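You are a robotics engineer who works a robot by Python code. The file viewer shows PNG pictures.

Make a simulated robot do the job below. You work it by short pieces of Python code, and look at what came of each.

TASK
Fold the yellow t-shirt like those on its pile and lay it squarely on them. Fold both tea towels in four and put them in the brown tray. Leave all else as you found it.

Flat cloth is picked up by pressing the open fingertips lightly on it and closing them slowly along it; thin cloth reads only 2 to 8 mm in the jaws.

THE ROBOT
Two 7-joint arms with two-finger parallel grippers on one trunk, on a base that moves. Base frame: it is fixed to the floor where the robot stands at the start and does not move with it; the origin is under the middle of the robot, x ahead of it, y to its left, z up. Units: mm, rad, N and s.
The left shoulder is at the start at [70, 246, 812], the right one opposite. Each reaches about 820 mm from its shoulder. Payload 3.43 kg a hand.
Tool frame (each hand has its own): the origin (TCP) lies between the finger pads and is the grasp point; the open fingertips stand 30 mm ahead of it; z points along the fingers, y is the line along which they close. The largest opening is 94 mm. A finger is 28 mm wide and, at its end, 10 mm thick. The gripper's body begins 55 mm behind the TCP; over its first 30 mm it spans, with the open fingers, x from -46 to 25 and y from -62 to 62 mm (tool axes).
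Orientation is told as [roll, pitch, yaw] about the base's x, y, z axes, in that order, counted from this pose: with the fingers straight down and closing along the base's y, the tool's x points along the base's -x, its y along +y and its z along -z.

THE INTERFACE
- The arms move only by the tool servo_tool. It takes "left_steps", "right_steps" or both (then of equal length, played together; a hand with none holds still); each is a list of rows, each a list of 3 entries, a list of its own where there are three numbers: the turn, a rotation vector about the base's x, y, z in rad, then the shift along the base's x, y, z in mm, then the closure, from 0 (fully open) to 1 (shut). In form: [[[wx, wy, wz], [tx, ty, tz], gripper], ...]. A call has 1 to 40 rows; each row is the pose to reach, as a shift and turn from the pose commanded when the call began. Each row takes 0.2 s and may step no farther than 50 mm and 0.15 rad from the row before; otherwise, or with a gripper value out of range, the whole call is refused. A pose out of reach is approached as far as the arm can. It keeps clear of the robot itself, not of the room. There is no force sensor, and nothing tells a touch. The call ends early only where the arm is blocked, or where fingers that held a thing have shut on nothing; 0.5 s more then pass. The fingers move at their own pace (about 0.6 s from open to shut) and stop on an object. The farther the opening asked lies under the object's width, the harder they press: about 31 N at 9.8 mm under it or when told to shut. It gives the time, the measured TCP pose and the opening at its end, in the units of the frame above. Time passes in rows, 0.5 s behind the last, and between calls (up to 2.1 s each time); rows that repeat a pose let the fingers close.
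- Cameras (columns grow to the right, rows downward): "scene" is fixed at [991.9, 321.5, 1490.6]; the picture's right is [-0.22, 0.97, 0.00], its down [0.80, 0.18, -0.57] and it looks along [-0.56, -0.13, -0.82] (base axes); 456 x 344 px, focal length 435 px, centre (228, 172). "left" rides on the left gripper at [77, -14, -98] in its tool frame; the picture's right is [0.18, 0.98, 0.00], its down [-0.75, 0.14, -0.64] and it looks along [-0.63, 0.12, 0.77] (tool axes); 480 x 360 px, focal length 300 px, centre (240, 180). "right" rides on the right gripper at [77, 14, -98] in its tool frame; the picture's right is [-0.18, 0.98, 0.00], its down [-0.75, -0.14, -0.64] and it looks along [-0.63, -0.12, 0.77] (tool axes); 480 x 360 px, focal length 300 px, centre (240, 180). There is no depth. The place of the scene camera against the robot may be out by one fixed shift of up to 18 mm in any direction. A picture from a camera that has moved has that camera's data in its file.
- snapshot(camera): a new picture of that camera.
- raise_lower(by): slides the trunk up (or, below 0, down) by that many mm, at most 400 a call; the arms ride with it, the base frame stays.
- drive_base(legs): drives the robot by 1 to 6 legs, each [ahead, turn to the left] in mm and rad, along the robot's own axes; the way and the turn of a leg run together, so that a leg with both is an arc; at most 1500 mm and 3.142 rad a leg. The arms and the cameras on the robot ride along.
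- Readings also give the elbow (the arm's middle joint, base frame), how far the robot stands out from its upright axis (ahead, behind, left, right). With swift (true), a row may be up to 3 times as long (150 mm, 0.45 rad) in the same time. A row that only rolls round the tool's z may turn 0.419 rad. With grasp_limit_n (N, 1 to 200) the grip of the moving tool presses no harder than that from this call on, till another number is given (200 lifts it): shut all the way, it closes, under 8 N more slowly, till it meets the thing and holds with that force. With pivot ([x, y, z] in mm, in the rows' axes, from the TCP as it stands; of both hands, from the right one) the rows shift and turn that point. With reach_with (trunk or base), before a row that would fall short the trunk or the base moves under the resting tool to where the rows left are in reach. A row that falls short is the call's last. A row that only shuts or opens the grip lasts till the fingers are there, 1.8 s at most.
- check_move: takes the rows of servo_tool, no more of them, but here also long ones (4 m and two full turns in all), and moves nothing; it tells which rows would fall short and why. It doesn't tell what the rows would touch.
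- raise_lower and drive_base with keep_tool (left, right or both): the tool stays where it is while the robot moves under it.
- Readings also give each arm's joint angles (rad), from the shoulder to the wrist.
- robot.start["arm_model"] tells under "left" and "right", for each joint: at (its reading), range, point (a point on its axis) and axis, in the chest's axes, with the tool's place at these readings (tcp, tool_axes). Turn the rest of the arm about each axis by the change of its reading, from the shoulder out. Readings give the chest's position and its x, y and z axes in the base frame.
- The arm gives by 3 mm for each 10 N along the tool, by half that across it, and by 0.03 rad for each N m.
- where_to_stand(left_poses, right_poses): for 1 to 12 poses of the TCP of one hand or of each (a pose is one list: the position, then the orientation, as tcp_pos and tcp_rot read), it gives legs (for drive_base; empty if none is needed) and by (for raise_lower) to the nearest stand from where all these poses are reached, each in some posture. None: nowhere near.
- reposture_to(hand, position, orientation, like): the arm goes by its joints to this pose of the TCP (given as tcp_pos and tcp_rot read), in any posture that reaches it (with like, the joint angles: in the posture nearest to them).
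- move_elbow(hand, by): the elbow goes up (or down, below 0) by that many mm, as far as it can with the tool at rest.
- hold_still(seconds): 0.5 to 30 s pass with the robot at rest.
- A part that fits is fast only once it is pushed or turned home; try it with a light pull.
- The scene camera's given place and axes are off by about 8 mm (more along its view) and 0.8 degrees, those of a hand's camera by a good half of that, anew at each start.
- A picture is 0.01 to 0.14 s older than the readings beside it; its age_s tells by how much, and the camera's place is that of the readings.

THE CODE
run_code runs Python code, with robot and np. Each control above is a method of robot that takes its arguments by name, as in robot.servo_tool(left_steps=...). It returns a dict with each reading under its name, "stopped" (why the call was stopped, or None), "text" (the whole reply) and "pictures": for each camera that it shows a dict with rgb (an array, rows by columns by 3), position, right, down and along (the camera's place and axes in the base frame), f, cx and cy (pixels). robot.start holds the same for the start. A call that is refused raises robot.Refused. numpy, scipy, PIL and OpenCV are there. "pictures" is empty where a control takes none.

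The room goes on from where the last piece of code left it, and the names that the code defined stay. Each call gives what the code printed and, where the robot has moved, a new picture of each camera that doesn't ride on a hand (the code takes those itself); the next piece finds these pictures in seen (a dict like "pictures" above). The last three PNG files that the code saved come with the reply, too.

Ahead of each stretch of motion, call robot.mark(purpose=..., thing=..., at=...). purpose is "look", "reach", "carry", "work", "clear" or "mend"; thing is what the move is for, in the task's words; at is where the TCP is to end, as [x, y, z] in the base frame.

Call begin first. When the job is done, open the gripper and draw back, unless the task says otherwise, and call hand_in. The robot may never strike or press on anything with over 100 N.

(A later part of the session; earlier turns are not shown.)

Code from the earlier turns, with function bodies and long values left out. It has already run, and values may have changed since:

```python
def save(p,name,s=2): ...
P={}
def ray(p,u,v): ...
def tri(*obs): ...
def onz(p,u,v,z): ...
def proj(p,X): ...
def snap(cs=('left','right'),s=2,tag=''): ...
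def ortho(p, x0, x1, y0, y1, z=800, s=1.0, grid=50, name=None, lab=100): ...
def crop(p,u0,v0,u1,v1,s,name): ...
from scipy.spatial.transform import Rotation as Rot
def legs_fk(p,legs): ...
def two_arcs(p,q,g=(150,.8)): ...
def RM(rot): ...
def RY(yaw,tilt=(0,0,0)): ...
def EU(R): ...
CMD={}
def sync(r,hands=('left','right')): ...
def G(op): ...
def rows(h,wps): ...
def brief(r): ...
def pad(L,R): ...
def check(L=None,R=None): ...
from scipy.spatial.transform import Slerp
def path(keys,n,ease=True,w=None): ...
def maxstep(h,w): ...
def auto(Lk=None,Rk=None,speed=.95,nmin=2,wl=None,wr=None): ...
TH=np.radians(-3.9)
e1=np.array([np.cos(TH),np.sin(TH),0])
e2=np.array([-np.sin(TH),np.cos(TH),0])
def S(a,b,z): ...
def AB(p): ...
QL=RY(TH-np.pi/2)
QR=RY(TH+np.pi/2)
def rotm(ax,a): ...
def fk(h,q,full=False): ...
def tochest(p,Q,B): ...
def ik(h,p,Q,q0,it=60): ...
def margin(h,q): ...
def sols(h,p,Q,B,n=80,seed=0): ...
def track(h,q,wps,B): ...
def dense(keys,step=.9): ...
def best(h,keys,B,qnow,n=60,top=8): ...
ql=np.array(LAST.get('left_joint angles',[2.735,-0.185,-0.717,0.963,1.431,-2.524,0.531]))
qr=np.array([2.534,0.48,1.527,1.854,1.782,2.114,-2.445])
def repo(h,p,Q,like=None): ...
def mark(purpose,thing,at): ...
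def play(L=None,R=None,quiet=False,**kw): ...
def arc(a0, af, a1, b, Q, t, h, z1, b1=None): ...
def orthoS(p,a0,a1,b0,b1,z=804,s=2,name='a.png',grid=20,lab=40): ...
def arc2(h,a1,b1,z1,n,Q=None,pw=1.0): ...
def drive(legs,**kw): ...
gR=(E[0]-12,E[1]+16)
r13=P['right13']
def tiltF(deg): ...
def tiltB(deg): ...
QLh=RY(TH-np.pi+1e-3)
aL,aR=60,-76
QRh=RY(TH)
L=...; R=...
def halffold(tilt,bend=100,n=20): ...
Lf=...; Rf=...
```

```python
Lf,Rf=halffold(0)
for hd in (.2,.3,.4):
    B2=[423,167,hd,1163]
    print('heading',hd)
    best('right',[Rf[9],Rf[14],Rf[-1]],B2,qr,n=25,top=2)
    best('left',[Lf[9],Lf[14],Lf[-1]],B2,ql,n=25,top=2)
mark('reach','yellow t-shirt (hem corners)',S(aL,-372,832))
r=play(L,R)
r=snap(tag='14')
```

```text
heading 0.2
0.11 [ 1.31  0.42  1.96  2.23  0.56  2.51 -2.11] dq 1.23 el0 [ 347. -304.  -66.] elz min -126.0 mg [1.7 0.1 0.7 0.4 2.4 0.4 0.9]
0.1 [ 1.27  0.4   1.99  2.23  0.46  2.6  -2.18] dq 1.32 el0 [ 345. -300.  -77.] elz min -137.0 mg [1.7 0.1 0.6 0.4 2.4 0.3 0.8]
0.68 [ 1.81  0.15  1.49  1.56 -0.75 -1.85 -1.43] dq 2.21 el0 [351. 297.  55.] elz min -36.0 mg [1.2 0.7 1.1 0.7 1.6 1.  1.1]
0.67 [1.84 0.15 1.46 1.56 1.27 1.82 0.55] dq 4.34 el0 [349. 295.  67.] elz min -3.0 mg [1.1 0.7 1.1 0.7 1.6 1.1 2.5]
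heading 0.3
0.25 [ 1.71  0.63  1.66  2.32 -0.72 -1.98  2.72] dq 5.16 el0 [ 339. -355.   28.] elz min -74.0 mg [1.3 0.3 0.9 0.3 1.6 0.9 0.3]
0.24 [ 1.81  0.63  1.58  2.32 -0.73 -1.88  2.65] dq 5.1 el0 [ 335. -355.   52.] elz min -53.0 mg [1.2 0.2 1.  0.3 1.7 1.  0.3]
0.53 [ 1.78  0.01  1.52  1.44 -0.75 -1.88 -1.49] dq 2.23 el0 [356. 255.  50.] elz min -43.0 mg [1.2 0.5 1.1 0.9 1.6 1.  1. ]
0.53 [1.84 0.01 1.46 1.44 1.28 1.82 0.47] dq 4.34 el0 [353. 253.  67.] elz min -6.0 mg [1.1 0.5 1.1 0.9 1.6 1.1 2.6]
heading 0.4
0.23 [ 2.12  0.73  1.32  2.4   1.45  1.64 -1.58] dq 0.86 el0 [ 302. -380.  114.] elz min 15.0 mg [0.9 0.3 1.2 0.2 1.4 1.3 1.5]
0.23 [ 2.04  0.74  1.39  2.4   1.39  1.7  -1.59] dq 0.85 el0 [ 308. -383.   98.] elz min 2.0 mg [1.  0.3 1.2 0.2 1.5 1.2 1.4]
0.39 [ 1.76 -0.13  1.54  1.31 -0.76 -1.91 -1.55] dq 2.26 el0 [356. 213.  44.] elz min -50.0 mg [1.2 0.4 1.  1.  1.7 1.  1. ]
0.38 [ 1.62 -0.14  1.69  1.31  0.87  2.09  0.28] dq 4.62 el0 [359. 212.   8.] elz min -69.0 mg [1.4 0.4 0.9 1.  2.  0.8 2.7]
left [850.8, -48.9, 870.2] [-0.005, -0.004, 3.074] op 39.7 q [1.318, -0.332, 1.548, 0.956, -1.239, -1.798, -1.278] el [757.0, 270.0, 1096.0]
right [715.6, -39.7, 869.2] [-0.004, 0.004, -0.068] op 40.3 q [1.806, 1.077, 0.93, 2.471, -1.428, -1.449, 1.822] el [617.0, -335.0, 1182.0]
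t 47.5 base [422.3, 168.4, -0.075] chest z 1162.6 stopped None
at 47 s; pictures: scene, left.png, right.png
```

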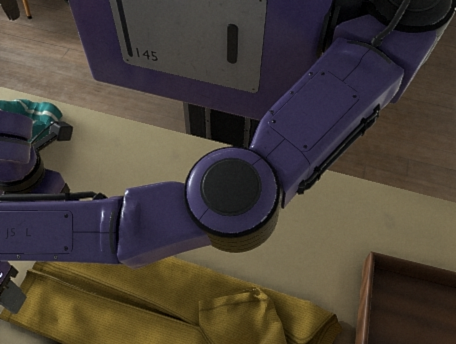

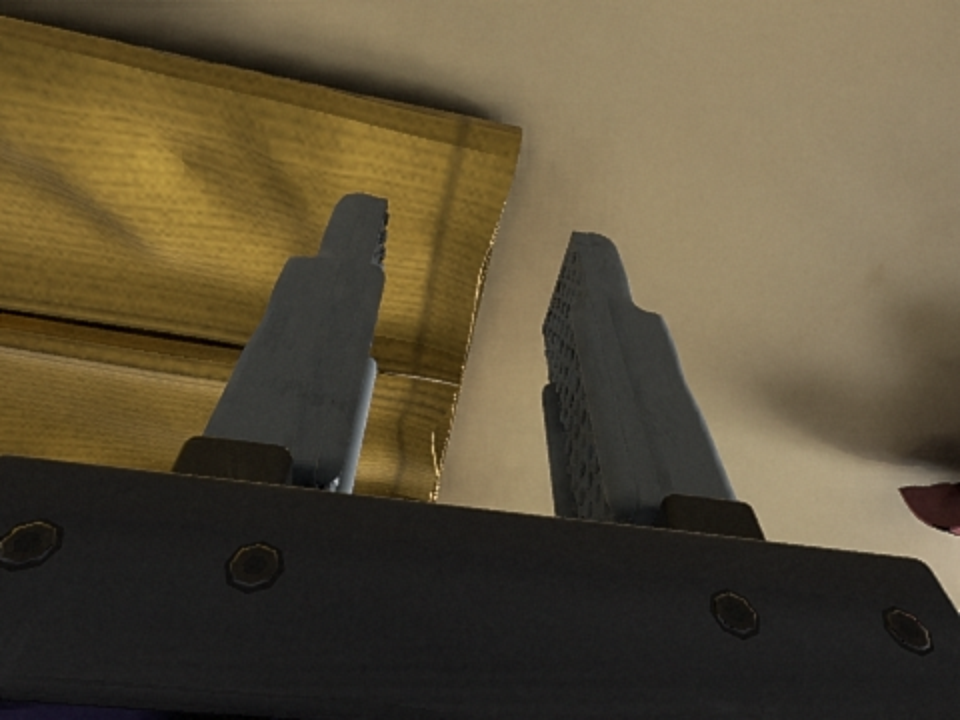

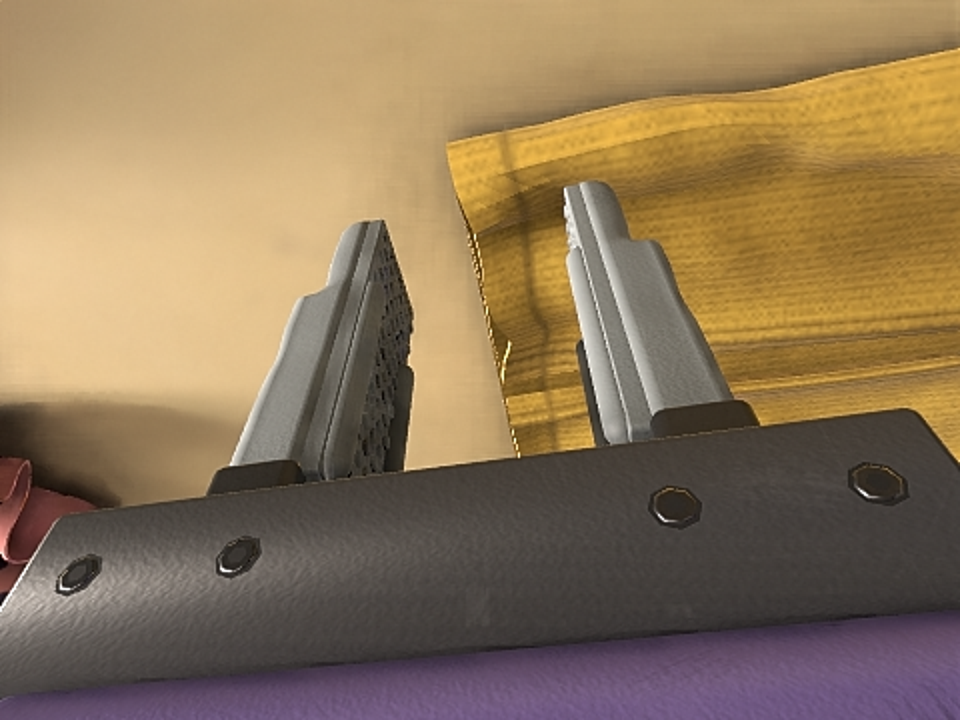

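```python
for n,p,u,v,z in [('far c',P['left14'],522,127,806),('hem',P['left14'],478,300,806),('near c',P['right14'],447,143,808),('hem',P['right14'],482,280,806)]:
    x=onz(p,u/2,v/2,z);print(n,x.round(),AB(x))
mark('reach','yellow t-shirt (hem corners)',S(aL,-371,831))
r=play([(S(aL,-371,z),QLh,G(42)) for z in (858,846,837,832,830.5)],[(S(aR,-371,z),QRh,G(42)) for z in (858,846,837,832,831)])
r_=snap(tag='15')
```

```text
far c [876. -56. 806.] [  85.  -377.1]
hem [819. -51. 806.] [  28.2 -375.7]
near c [693. -44. 808.] [ -97.6 -377. ]
hem [738. -45. 806.] [ -52.9 -375.9]
left [850.5, -48.2, 833.5] [-0.011, 0.0, 3.072] op 42.6 q [1.25, -0.358, 1.515, 0.885, -1.314, -1.728, -1.34] el [748.0, 264.0, 1079.0]
right [715.9, -38.7, 834.0] [0.009, -0.003, -0.066] op 42.6 q [1.721, 1.037, 0.89, 2.416, -1.571, -1.353, 1.812] el [627.0, -330.1, 1169.0]
t 49.3 base [422.3, 168.4, -0.075] chest z 1162.5 stopped None
at 49 s; pictures: scene, left.png, right.png
```

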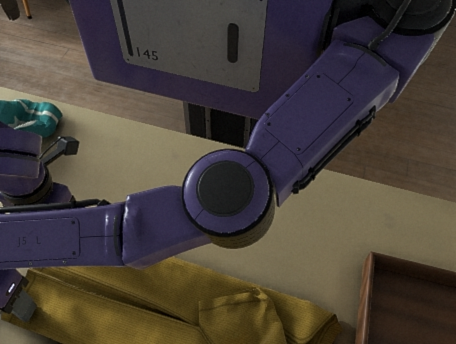

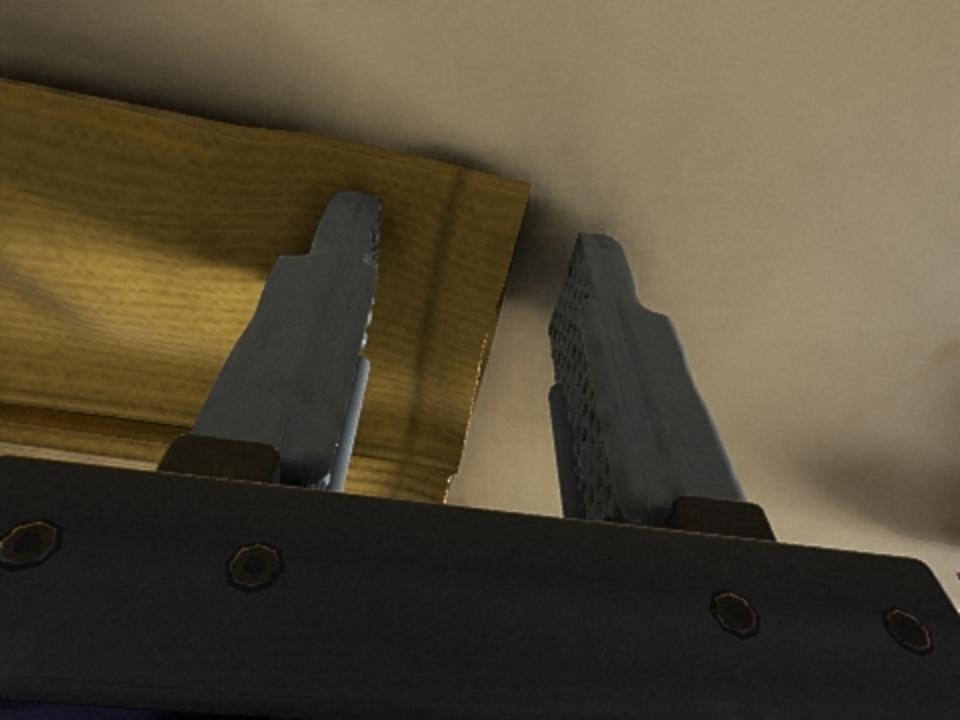

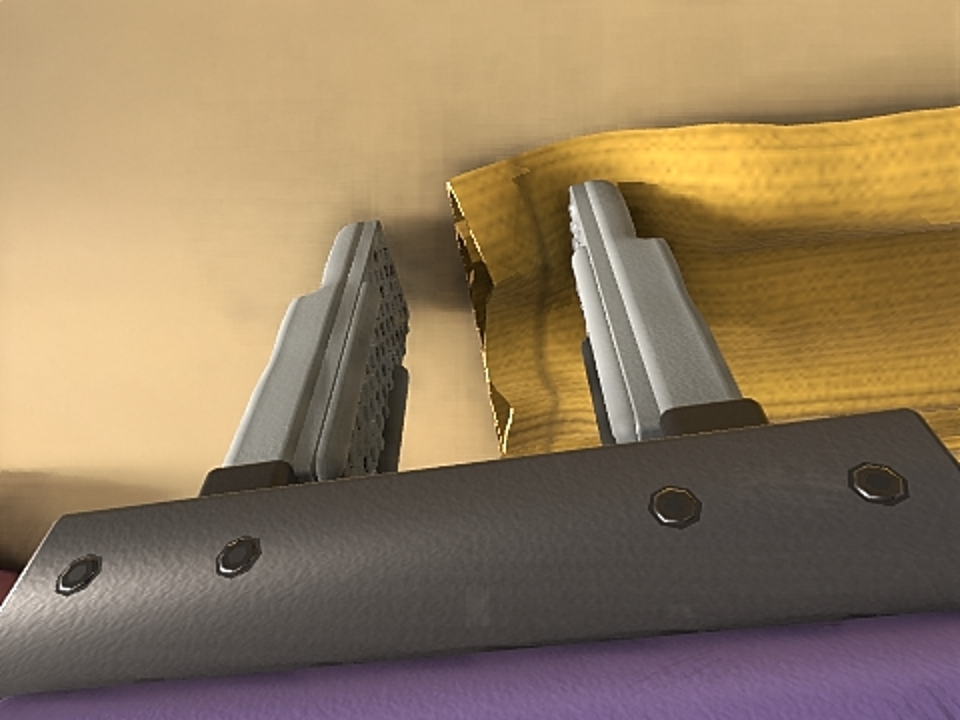

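```python
ops=[36,30,24,18,11,0,0]
mark('work','yellow t-shirt (fold hem up to the collar)',S(aL,100,862))
QLt=RY(TH-np.pi+1e-3,tiltB(2));QRt=RY(TH,tiltB(2))
L=[(S(aL,-372+16*(42-o)/42,830.5),QLt,G(o)) for o in ops]
R=[(S(aR,-372+16*(42-o)/42,831),QRt,G(o)) for o in ops]
r=play(L,R)
r_=snap(tag='16');save(P['right16'],'b.png')
Lf,Rf=halffold(0)
if r['left_opening']>1.5 and r['right_opening']>1.5:
    r=play(Lf[:10],Rf[:10])
    r_=snap(tag='17')
```

```text
left [851.0, -34.1, 833.5] [-0.035, 0.005, 3.079] op 6.1 q [1.267, -0.311, 1.492, 0.955, -1.293, -1.749, -1.297] el [756.0, 276.0, 1081.0]
right [716.4, -24.4, 834.0] [0.037, -0.007, -0.064] op 4.2 q [1.71, 0.998, 0.902, 2.412, -1.583, -1.318, 1.834] el [637.0, -324.0, 1169.0]
t 51.0 base [422.3, 168.4, -0.075] chest z 1162.4 stopped None
left [867.6, 193.0, 1032.7] [0.0, -0.002, 3.079] op 5.5 q [1.611, 0.539, 1.696, 1.861, -0.773, -2.103, -1.086] el [782.0, 515.0, 1177.0]
right [732.0, 202.3, 1031.8] [-0.002, 0.002, -0.066] op 4.2 q [2.08, 0.187, 1.388, 2.009, -0.681, -1.55, 2.164] el [729.0, -124.0, 1299.0]
t 53.7 base [422.3, 168.4, -0.075] chest z 1162.5 stopped None
at 55 s; pictures: scene, b.png, left.png, right.png
```

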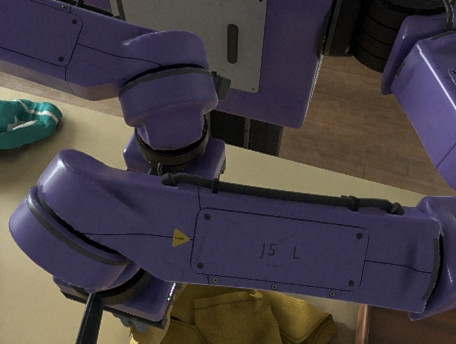

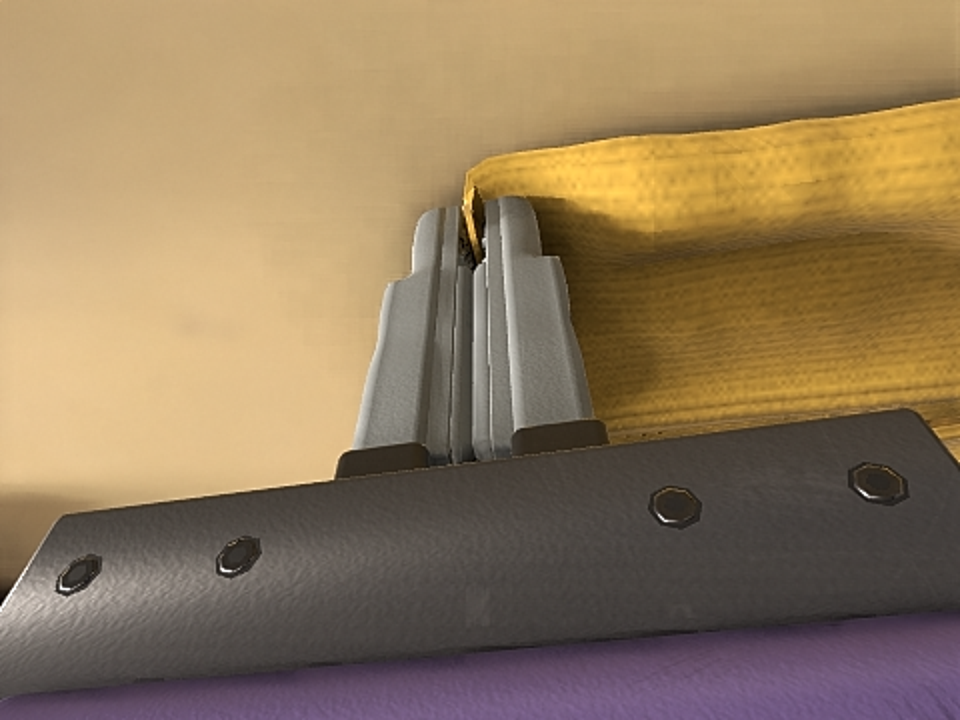

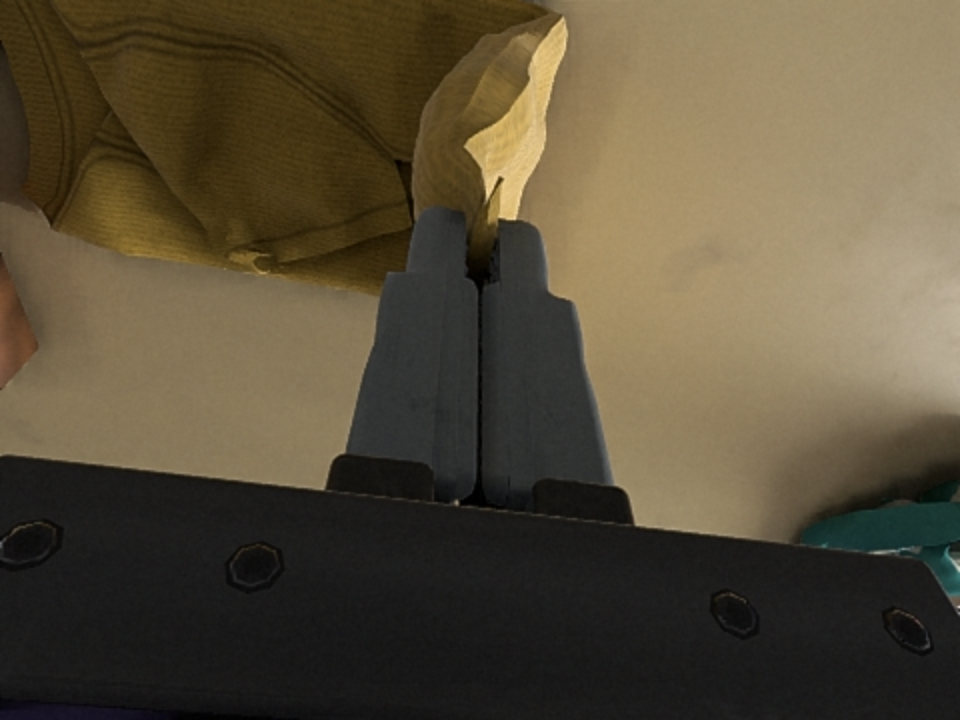

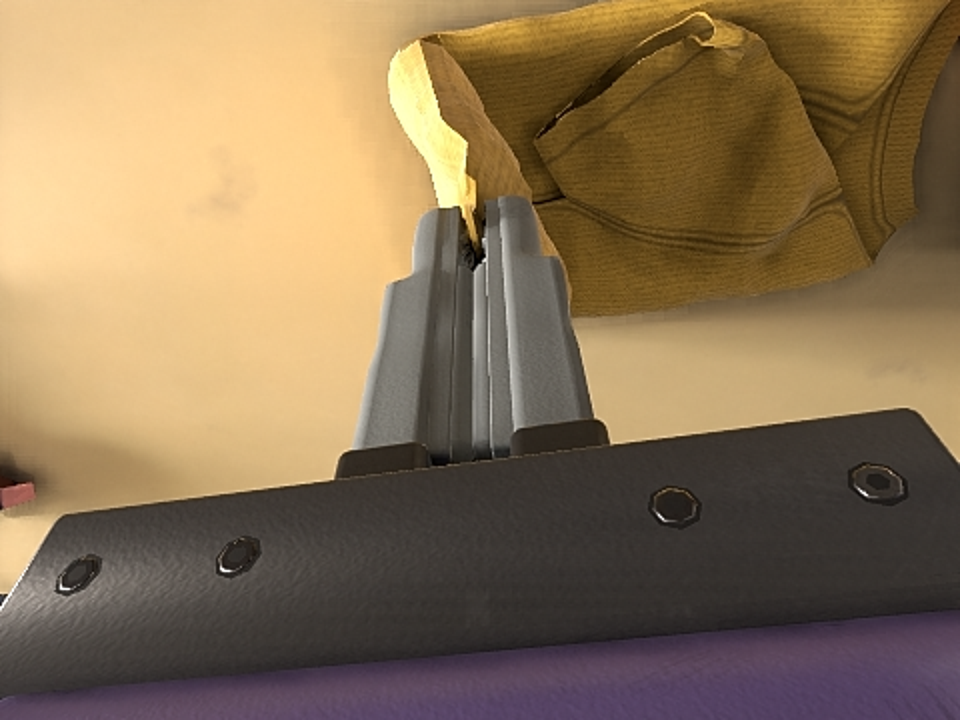

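```python
l17,r17=P['left17'],P['right17']
for n,p,u,v,z in [('near neck',l17,22,188,806),('near sh',l17,55,231,807),('near',l17,378,295,808),('far neck',r17,917,215,806),('far sh',r17,870,267,807),('far',r17,580,316,808),('near',r17,600,2,808),('tray',l17,38,345,845)]:
    x=onz(p,u/2,v/2,z);print(n,x.round(),AB(x))
mark('work','yellow t-shirt (fold hem up to the collar)',S(aL,-129,1032))
r=drive([[0,0.36]],keep_tool='both')
r_=snap(tag='18')
```

```text
near neck [770. 446. 806.] [-54.6 116.2]
near sh [744. 435. 807.] [-79.3 104.1]
near [723. 243. 808.] [-87.8 -89.2]
far neck [874. 429. 806.] [ 50.1 107. ]
far sh [904. 408. 807.] [81.5 87.3]
far [896. 228. 808.] [ 85.6 -92.1]
near [719. 263. 808.] [-92.6 -69.3]
tray [686. 444. 845.] [-138.1  108.7]
left [867.2, 196.9, 1031.8] [-0.002, 0.0, 3.086] op 5.5 q [1.588, 0.012, 1.719, 1.454, -0.836, -2.133, -1.318] el [703.0, 486.0, 1172.0]
right [732.4, 204.9, 1031.3] [0.003, -0.002, -0.059] op 4.2 q [2.21, 0.576, 1.251, 2.316, -0.698, -1.503, 2.379] el [806.0, -111.0, 1309.0]
t 58.5 base [426.9, 168.2, 0.298] chest z 1162.8 stopped None
at 59 s; pictures: scene, left.png, right.png
```

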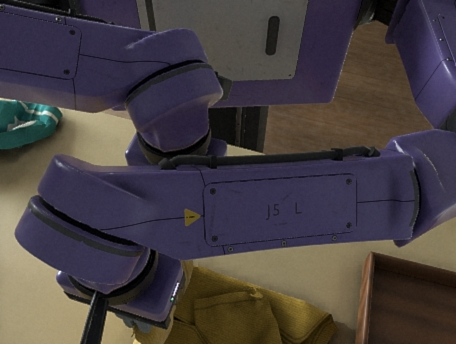

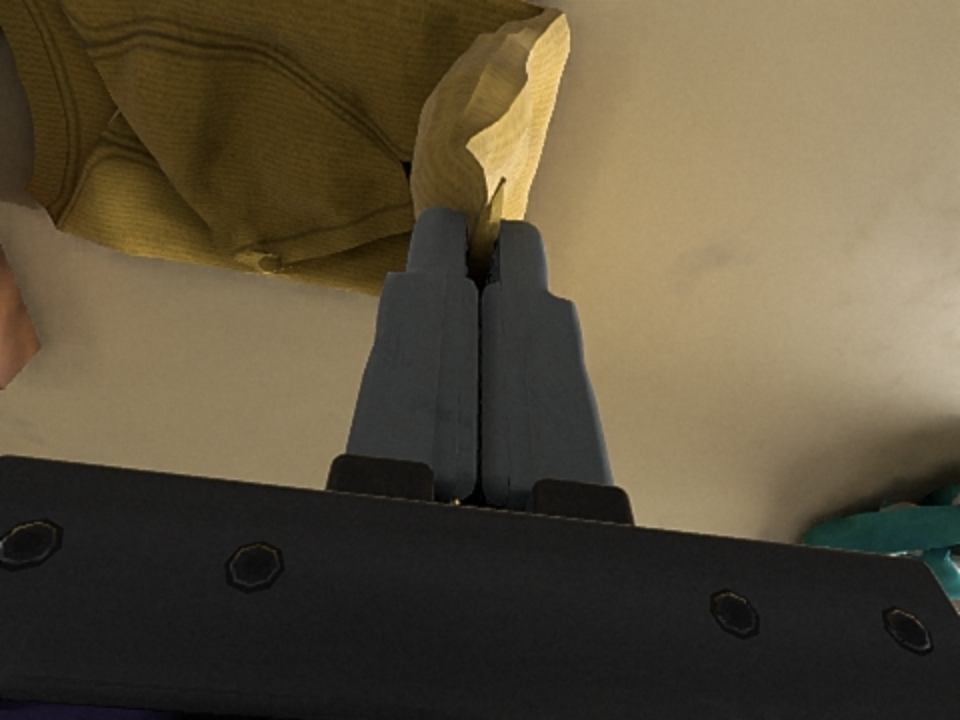

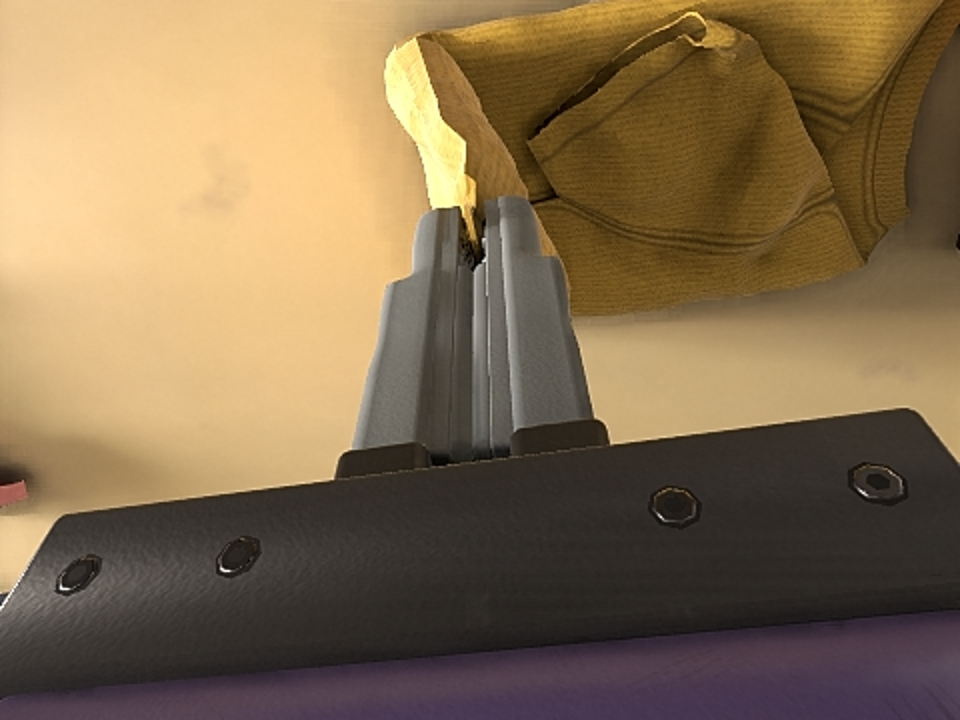

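```python
def arcb(h,a1,b1,z1,n,Q=None):
    p,Q0,g=CMD[h];a0,b0=AB(p);z0=p[2];out=[]
    for s in np.linspace(0,1,n+1)[1:]:
        th=s*np.pi/2
        Qs=Q0 if Q is None else Slerp([0,1],Rot.from_matrix([Q0,Q]))(s).as_matrix()
        out.append((S(a0+(a1-a0)*s,b0+(b1-b0)*np.sin(th),z1+(z0-z1)*max(np.cos(th),0)**1.2),Qs,g))
    return out
QLe=RY(TH-np.pi+1e-3,tiltB(-8));QRe=RY(TH,tiltB(-8))
L=arcb('left',aL+7,92,854,11,QLe);R=arcb('right',aR+7,92,854,11,QRe)
c=check(L,R)
if 'short' not in c['text']:
    r=play(L,R);r_=snap(tag='19')
```

```text
every row is in reach
left [889.4, 413.3, 854.1] [0.136, 0.005, 3.075] op 5.2 q [1.89, 0.367, 0.787, 1.559, -0.773, -1.016, -2.375] el [653.0, 585.0, 1230.0]
right [754.0, 421.9, 854.0] [-0.136, 0.0, -0.066] op 4.0 q [1.696, -0.323, 1.073, 1.237, -0.791, -1.48, 2.232] el [783.0, 144.0, 1182.0]
t 62.5 base [426.9, 168.2, 0.298] chest z 1162.1 stopped None
at 63 s; pictures: scene, left.png, right.png
```

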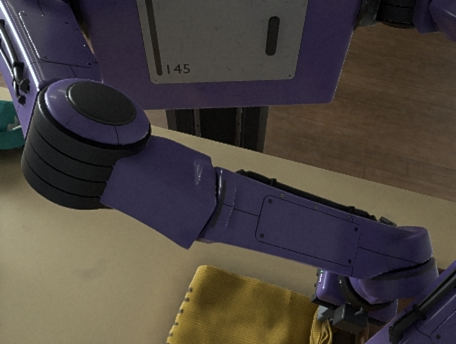

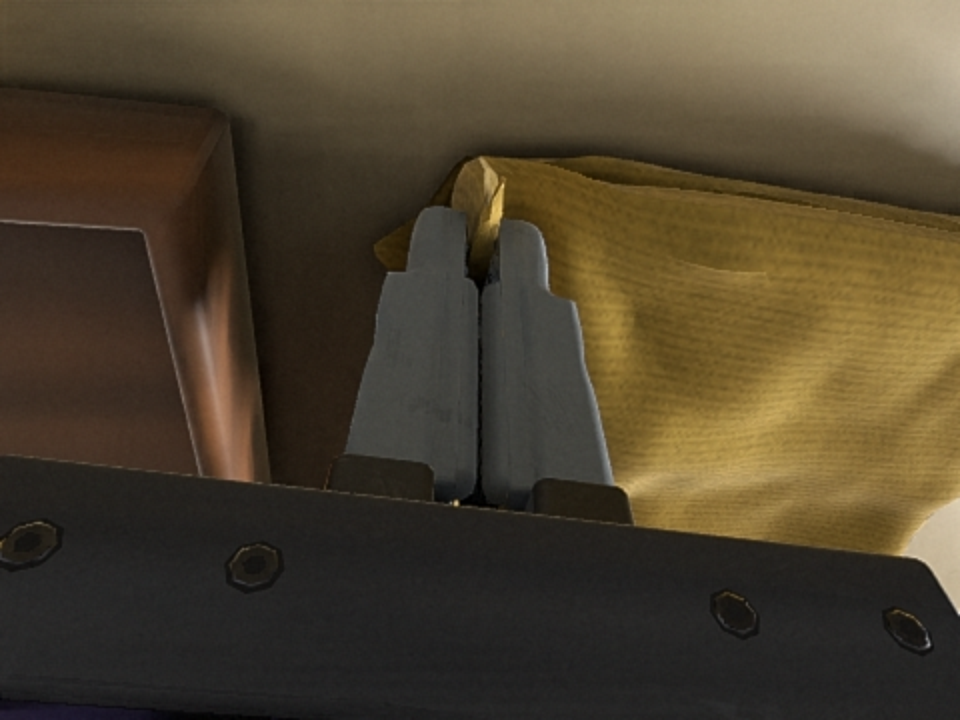

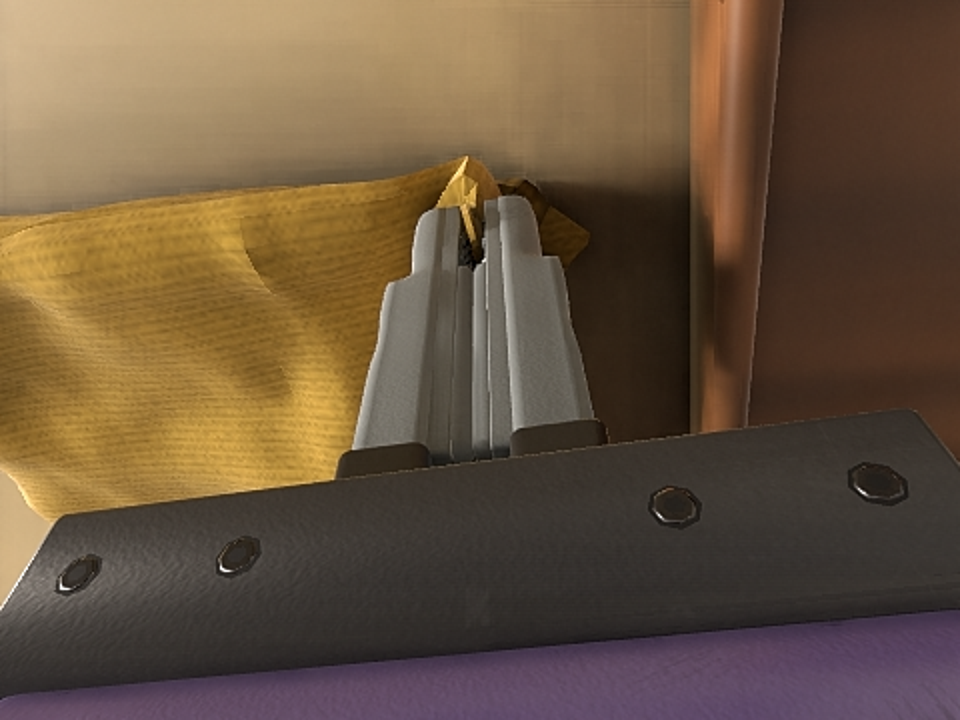

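```python
def rotz(a): return rotm([0,0,1],a)
B0=np.array([426.9,168.2,0]);dh=-0.55
def pre(p,Q,B1=np.array([445,167,0])): return B0+rotz(-dh)@(np.array(p)-B1),rotz(-dh)@Q
pl,Ql=pre(S(0,-120,960),RY(TH-np.pi+.001));pr,Qr=pre([790,-130,1080],RY(TH+1.2))
print(pl,pr,EU(Ql),EU(Qr))
aL2,aR2=aL+7,aR+7
L=[(S(aL2,92,853),QLe,G(18)),(S(aL2,96,853),QLe,G(18)),(S(aL2,103,855),QLe,G(18)),(S(aL2,103,872),QLe,G(18)),(S(aL2,95,900),QLe,G(18))]
R=[(S(aR2,92,853),QRe,G(18)),(S(aR2,96,853),QRe,G(18)),(S(aR2,103,855),QRe,G(18)),(S(aR2,101,872),QRe,G(18)),(S(aR2,85,900),QRe,G(18))]
n=11
Lk=[L[-1],(S(aL2,70,950),QLe,G(30)),(pl,Ql,G(50))];Rk=[R[-1],(S(aR2+10,-40,975),RY(TH+.3),G(30)),(pr,Qr,G(50))]
L+=path(Lk,15,w=[1,1.2]);R+=path(Rk,15)
print(maxstep('left',L),maxstep('right',R))
c=check(L,R)
```

```text
[716.12464589 391.59758014 960.        ] [ 876.2590671    95.32731093 1080.        ] [ 0.          0.         -2.65866049] [0.         0.         1.68193216]
0.5824087911424415 1.0273188773154043
every row is in reach
at 63 s; pictures: scene
```

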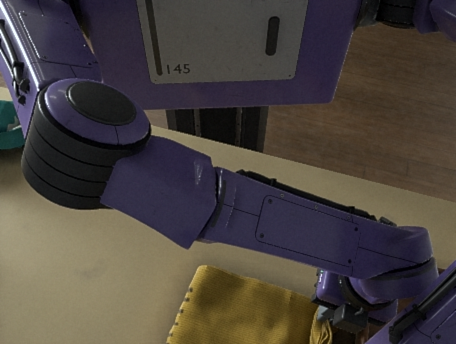

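```python
L=L[:5]+path(Lk,17,w=[1,1.1]);R=R[:5]+path(Rk,17)
mark('clear','yellow t-shirt',pl)
r=play(L,R)
mark('reach','yellow t-shirt (fold end)',S(0,-120,960))
r=drive([[18,dh]])
r_=snap(('scene','left','right'),tag='20')
orthoS(P['right20'],-200,200,-250,250,z=820,s=1.8,name='a.png');
```

```text
left [716.1, 391.8, 959.6] [-0.002, 0.003, -2.662] op 48.3 q [2.581, 0.412, 0.602, 2.347, -0.761, -0.895, -1.503] el [548.0, 570.0, 1379.0]
right [877.0, 95.3, 1079.8] [0.005, -0.002, 1.684] op 48.9 q [1.948, 1.044, 1.494, 2.11, -0.569, -2.08, 0.396] el [784.0, -224.0, 1223.0]
t 68.1 base [426.9, 168.2, 0.298] chest z 1161.9 stopped None
left [806.3, 205.7, 959.7] [-0.004, 0.003, 3.07] op 48.3 q [2.58, 0.41, 0.604, 2.346, -0.759, -0.895, -1.504] el [757.0, 446.0, 1379.0]
right [787.5, -130.6, 1079.5] [0.004, -0.002, 1.131] op 48.9 q [1.95, 1.045, 1.492, 2.114, -0.571, -2.079, 0.396] el [542.0, -353.9, 1223.0]
t 70.5 base [440.3, 169.9, -0.257] chest z 1161.9 stopped None
at 71 s; pictures: scene, left.png, right.png, a.png
```

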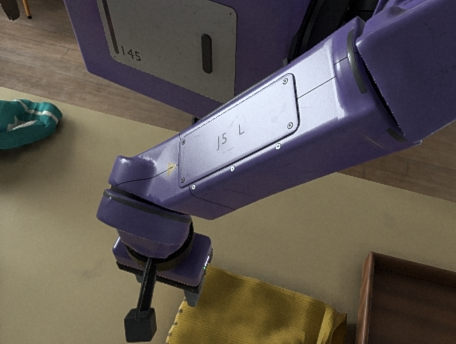

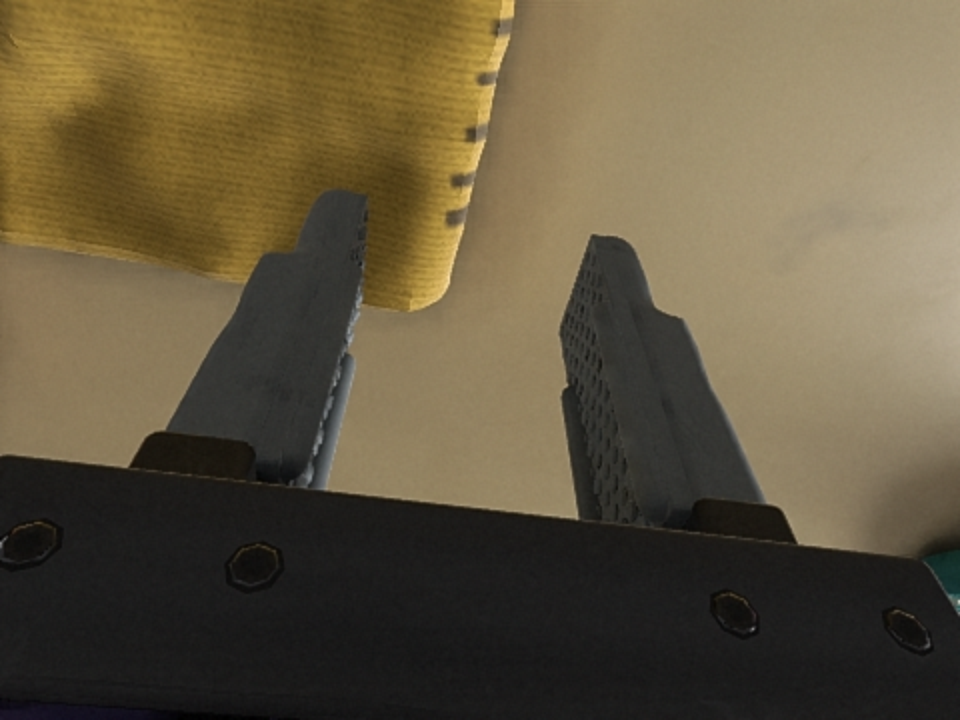

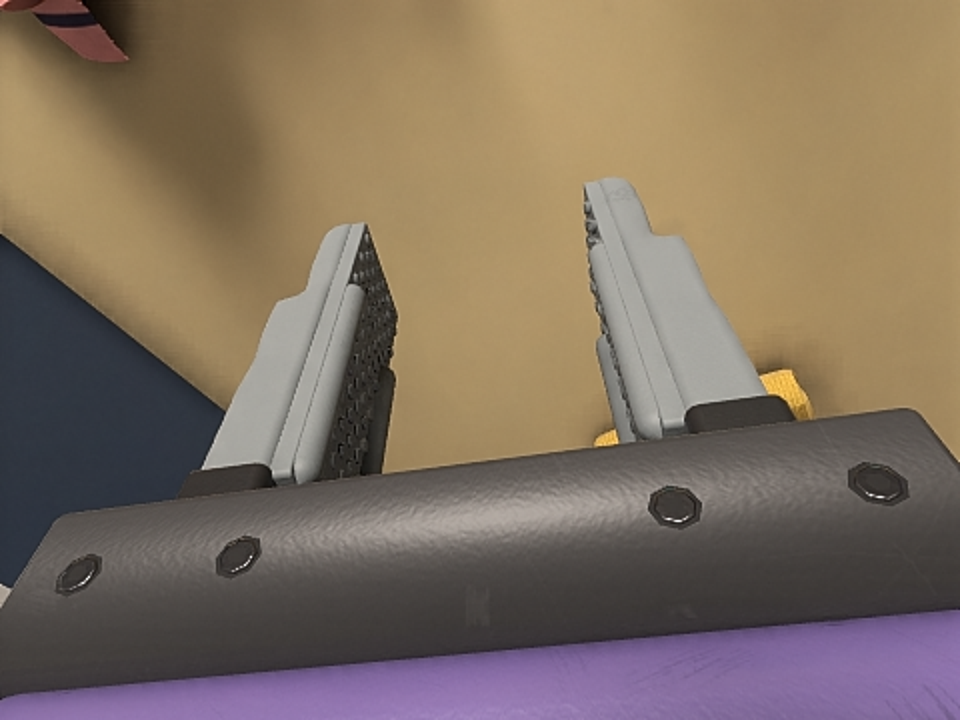

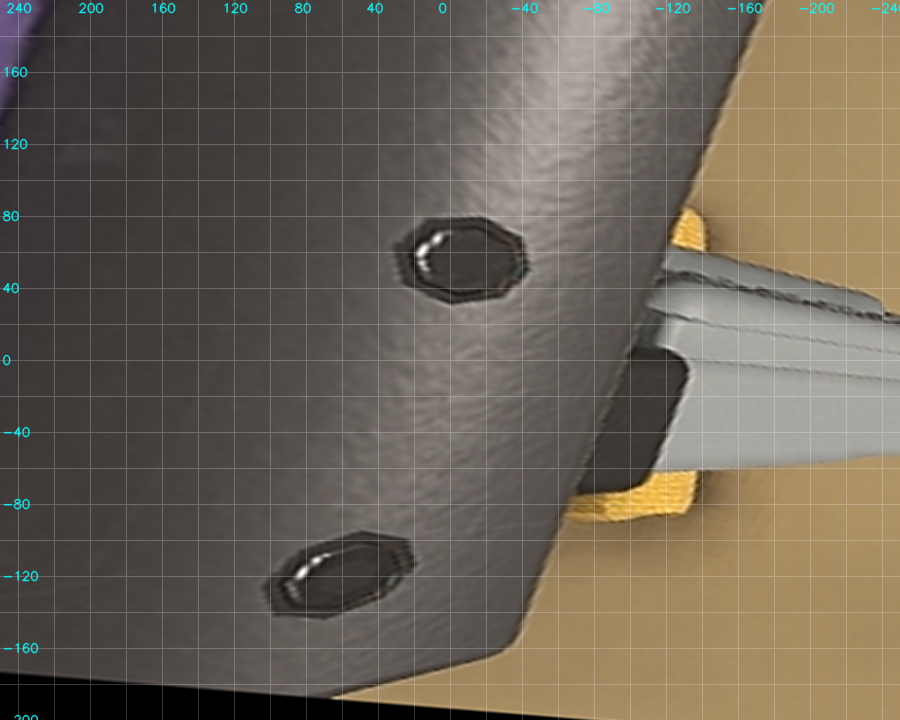

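```python
orthoS(P['left20'],-150,120,-220,80,z=818,s=3,name='a.png');
orthoS(P['scene20'],-150,120,-220,180,z=818,s=2.4,name='b.png');
PC=np.array([1062,685,0]);PT=np.radians(-1.8)
p1=np.array([np.cos(PT),np.sin(PT),0]);p2=np.array([-np.sin(PT),np.cos(PT),0])
def PP(a,b,z): return PC+a*p1+b*p2+np.array([0,0,z])
def tiltP(d): return np.radians(d)*p1
Qp=RY(TH-np.pi+1e-3)
keys=[(S(0,-118,832),Qp,1),(S(5,-90,920),Qp,1),(S(25,-20,1040),Qp,1),(S(40,20,1115),Qp,1),(np.array([930,480,1125]),RY(-np.pi/2),1),(PP(0,90,1115),RY(PT,tiltP(22)),1),(PP(0,100,1085),RY(PT,tiltP(25)),1),(PP(0,0,970),RY(PT,tiltP(35)),1),(PP(0,-115,875),RY(PT,tiltP(50)),1)]
_=check(keys)
```

```text
left hand would fall short: row 6, 7, 8, 9 (row 6: joint 6, 7 at its end (1 is at the shoulder); short by 134.0 mm and 1.937 rad; another posture of the arm reaches the last pose; with reach_with the robot looks for a place from which the rows are in reach)
at 71 s; pictures: scene, a.png, b.png
```

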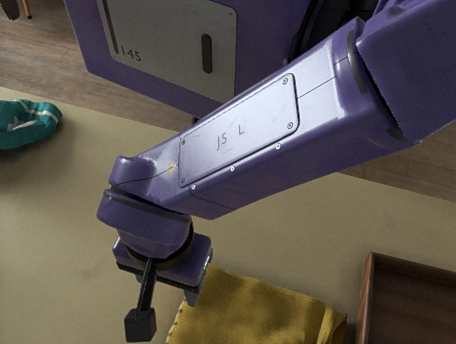

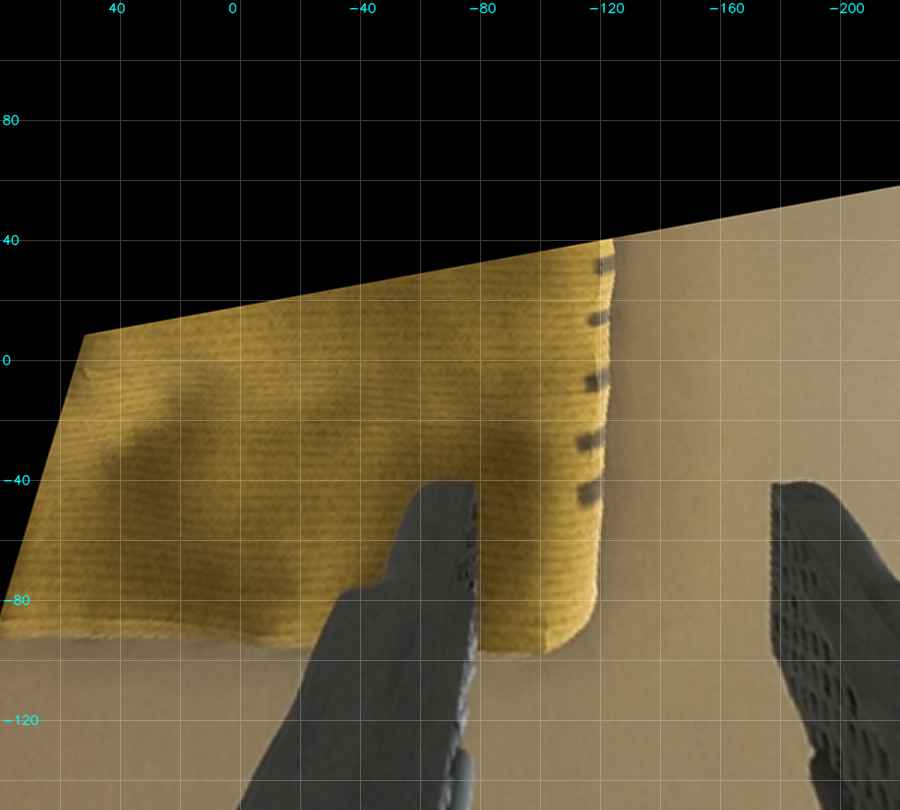

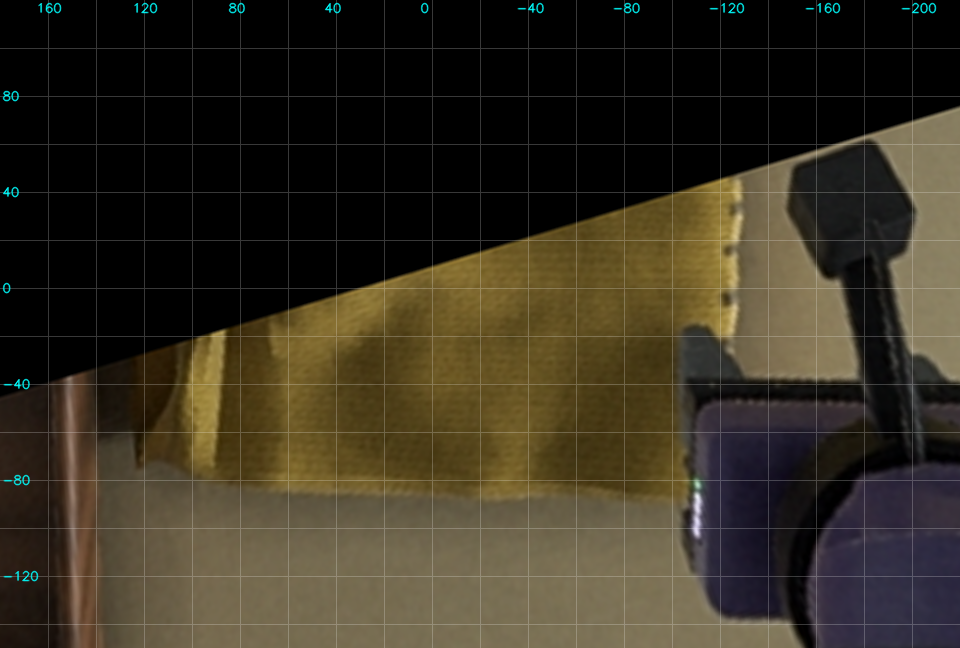

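```python
def rows(h,wps):
    p0,Q0,_=CMD[h];out=[];prev=np.zeros(3)
    for p,Q,g in wps:
        v=Rot.from_matrix(Q@Q0.T).as_rotvec();n=np.linalg.norm(v)
        if n>1e-6:
            w=v/n*(n-2*np.pi)
            if np.linalg.norm(w-prev)<np.linalg.norm(v-prev): v=w
        prev=v
        out.append([[float(x) for x in v],[float(x) for x in (np.array(p)-p0)],float(g)])
    return out
_=check(keys)
print(AB(CMD['left'][0]))
```

```text
every row is in reach
[  -2.  -120.7]
at 71 s; pictures: scene
```

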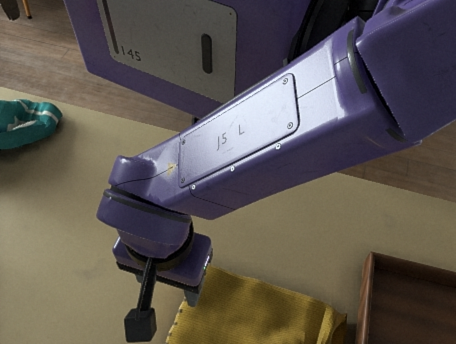

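```python
Qg=RY(TH-np.pi+np.radians(-1.5),tiltB(5))
mark('reach','yellow t-shirt (fold end)',S(-4,-113,835))
L,_=auto([(S(-4,-113,870),Qg,G(52)),(S(-4,-113,833),Qg,G(52))],None,speed=.55,wl=[3,3])
r=play(L)
r_=snap(('left',),tag='21')
```

```text
left [804.4, 213.2, 835.9] [-0.091, -0.002, 3.047] op 51.2 q [2.264, 0.091, 0.463, 2.222, -1.136, -0.592, -1.319] el [806.0, 343.0, 1327.0]
right [786.9, -130.7, 1079.5] [0.004, -0.002, 1.131] op 48.9 q [1.948, 1.045, 1.492, 2.114, -0.572, -2.077, 0.396] el [542.0, -353.9, 1223.0]
t 72.6 base [440.3, 169.9, -0.257] chest z 1162.5 stopped None
at 73 s; pictures: scene, left.png
```

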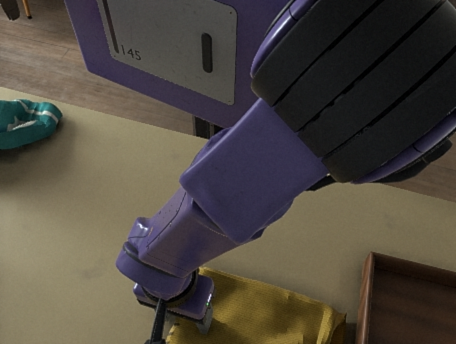

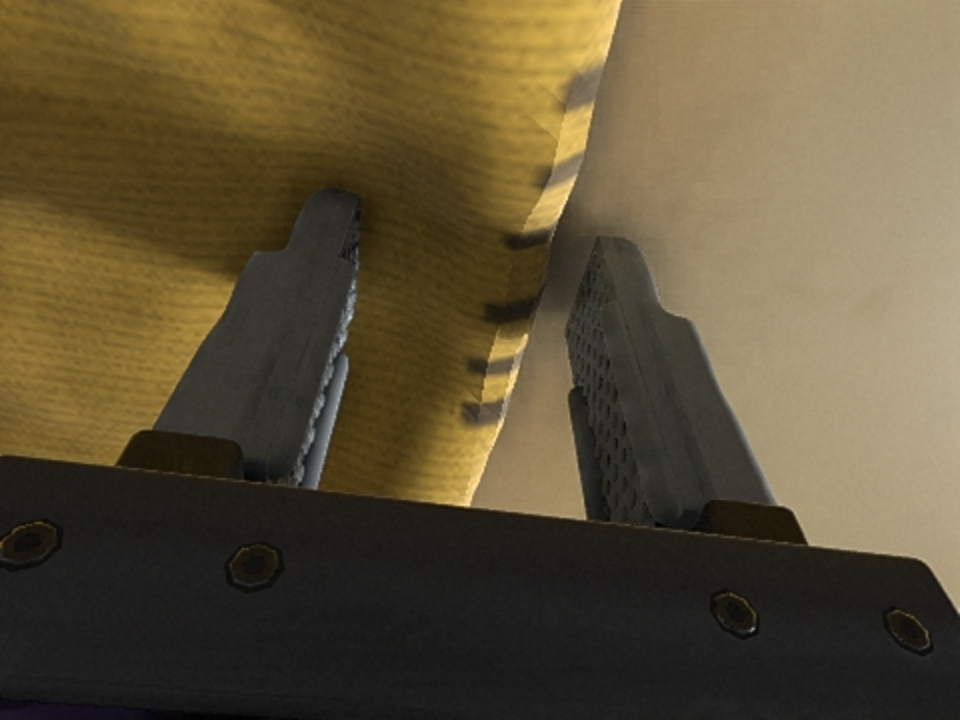

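```python
ops=[46,40,34,28,22,15,0,0]
mark('carry','yellow t-shirt',S(30,10,1115))
L=[(S(-4,-113+20*min(1,(52-o)/42),832.5),Qg,G(o)) for o in ops]
r=play(L)
r_=snap(('left',),tag='22');save(P['left22'],'b.png')
if r['left_opening']>3:
    Qp=RY(TH-np.pi+np.radians(-1.5))
    L,_=auto([(S(-4,-85,880),Qp,1),(S(0,-55,960),Qp,1),(S(12,-15,1050),Qp,1),(S(25,10,1110),Qp,1)],None,speed=.5)
    r=play(L)
    r_=snap(('scene','left'),tag='23')
```

```text
left [805.7, 231.0, 837.6] [-0.084, 0.0, 3.044] op 8.6 q [2.29, 0.126, 0.414, 2.262, -1.185, -0.555, -1.337] el [805.0, 355.0, 1332.0]
right [786.2, -131.5, 1079.6] [0.004, -0.003, 1.131] op 48.9 q [1.948, 1.045, 1.492, 2.114, -0.572, -2.077, 0.396] el [542.0, -353.9, 1223.0]
t 74.5 base [440.4, 169.9, -0.257] chest z 1162.4 stopped None
left [842.8, 334.8, 1110.5] [0.002, 0.0, 3.046] op 7.1 q [2.932, 1.182, 0.62, 2.309, -0.407, -1.929, -1.454] el [685.0, 631.0, 1281.0]
right [787.8, -130.1, 1079.9] [0.004, -0.002, 1.131] op 48.9 q [1.95, 1.045, 1.492, 2.114, -0.572, -2.077, 0.396] el [542.0, -353.9, 1223.0]
t 78.3 base [440.3, 169.9, -0.257] chest z 1162.6 stopped None
at 79 s; pictures: scene, b.png, scene.png, left.png
```

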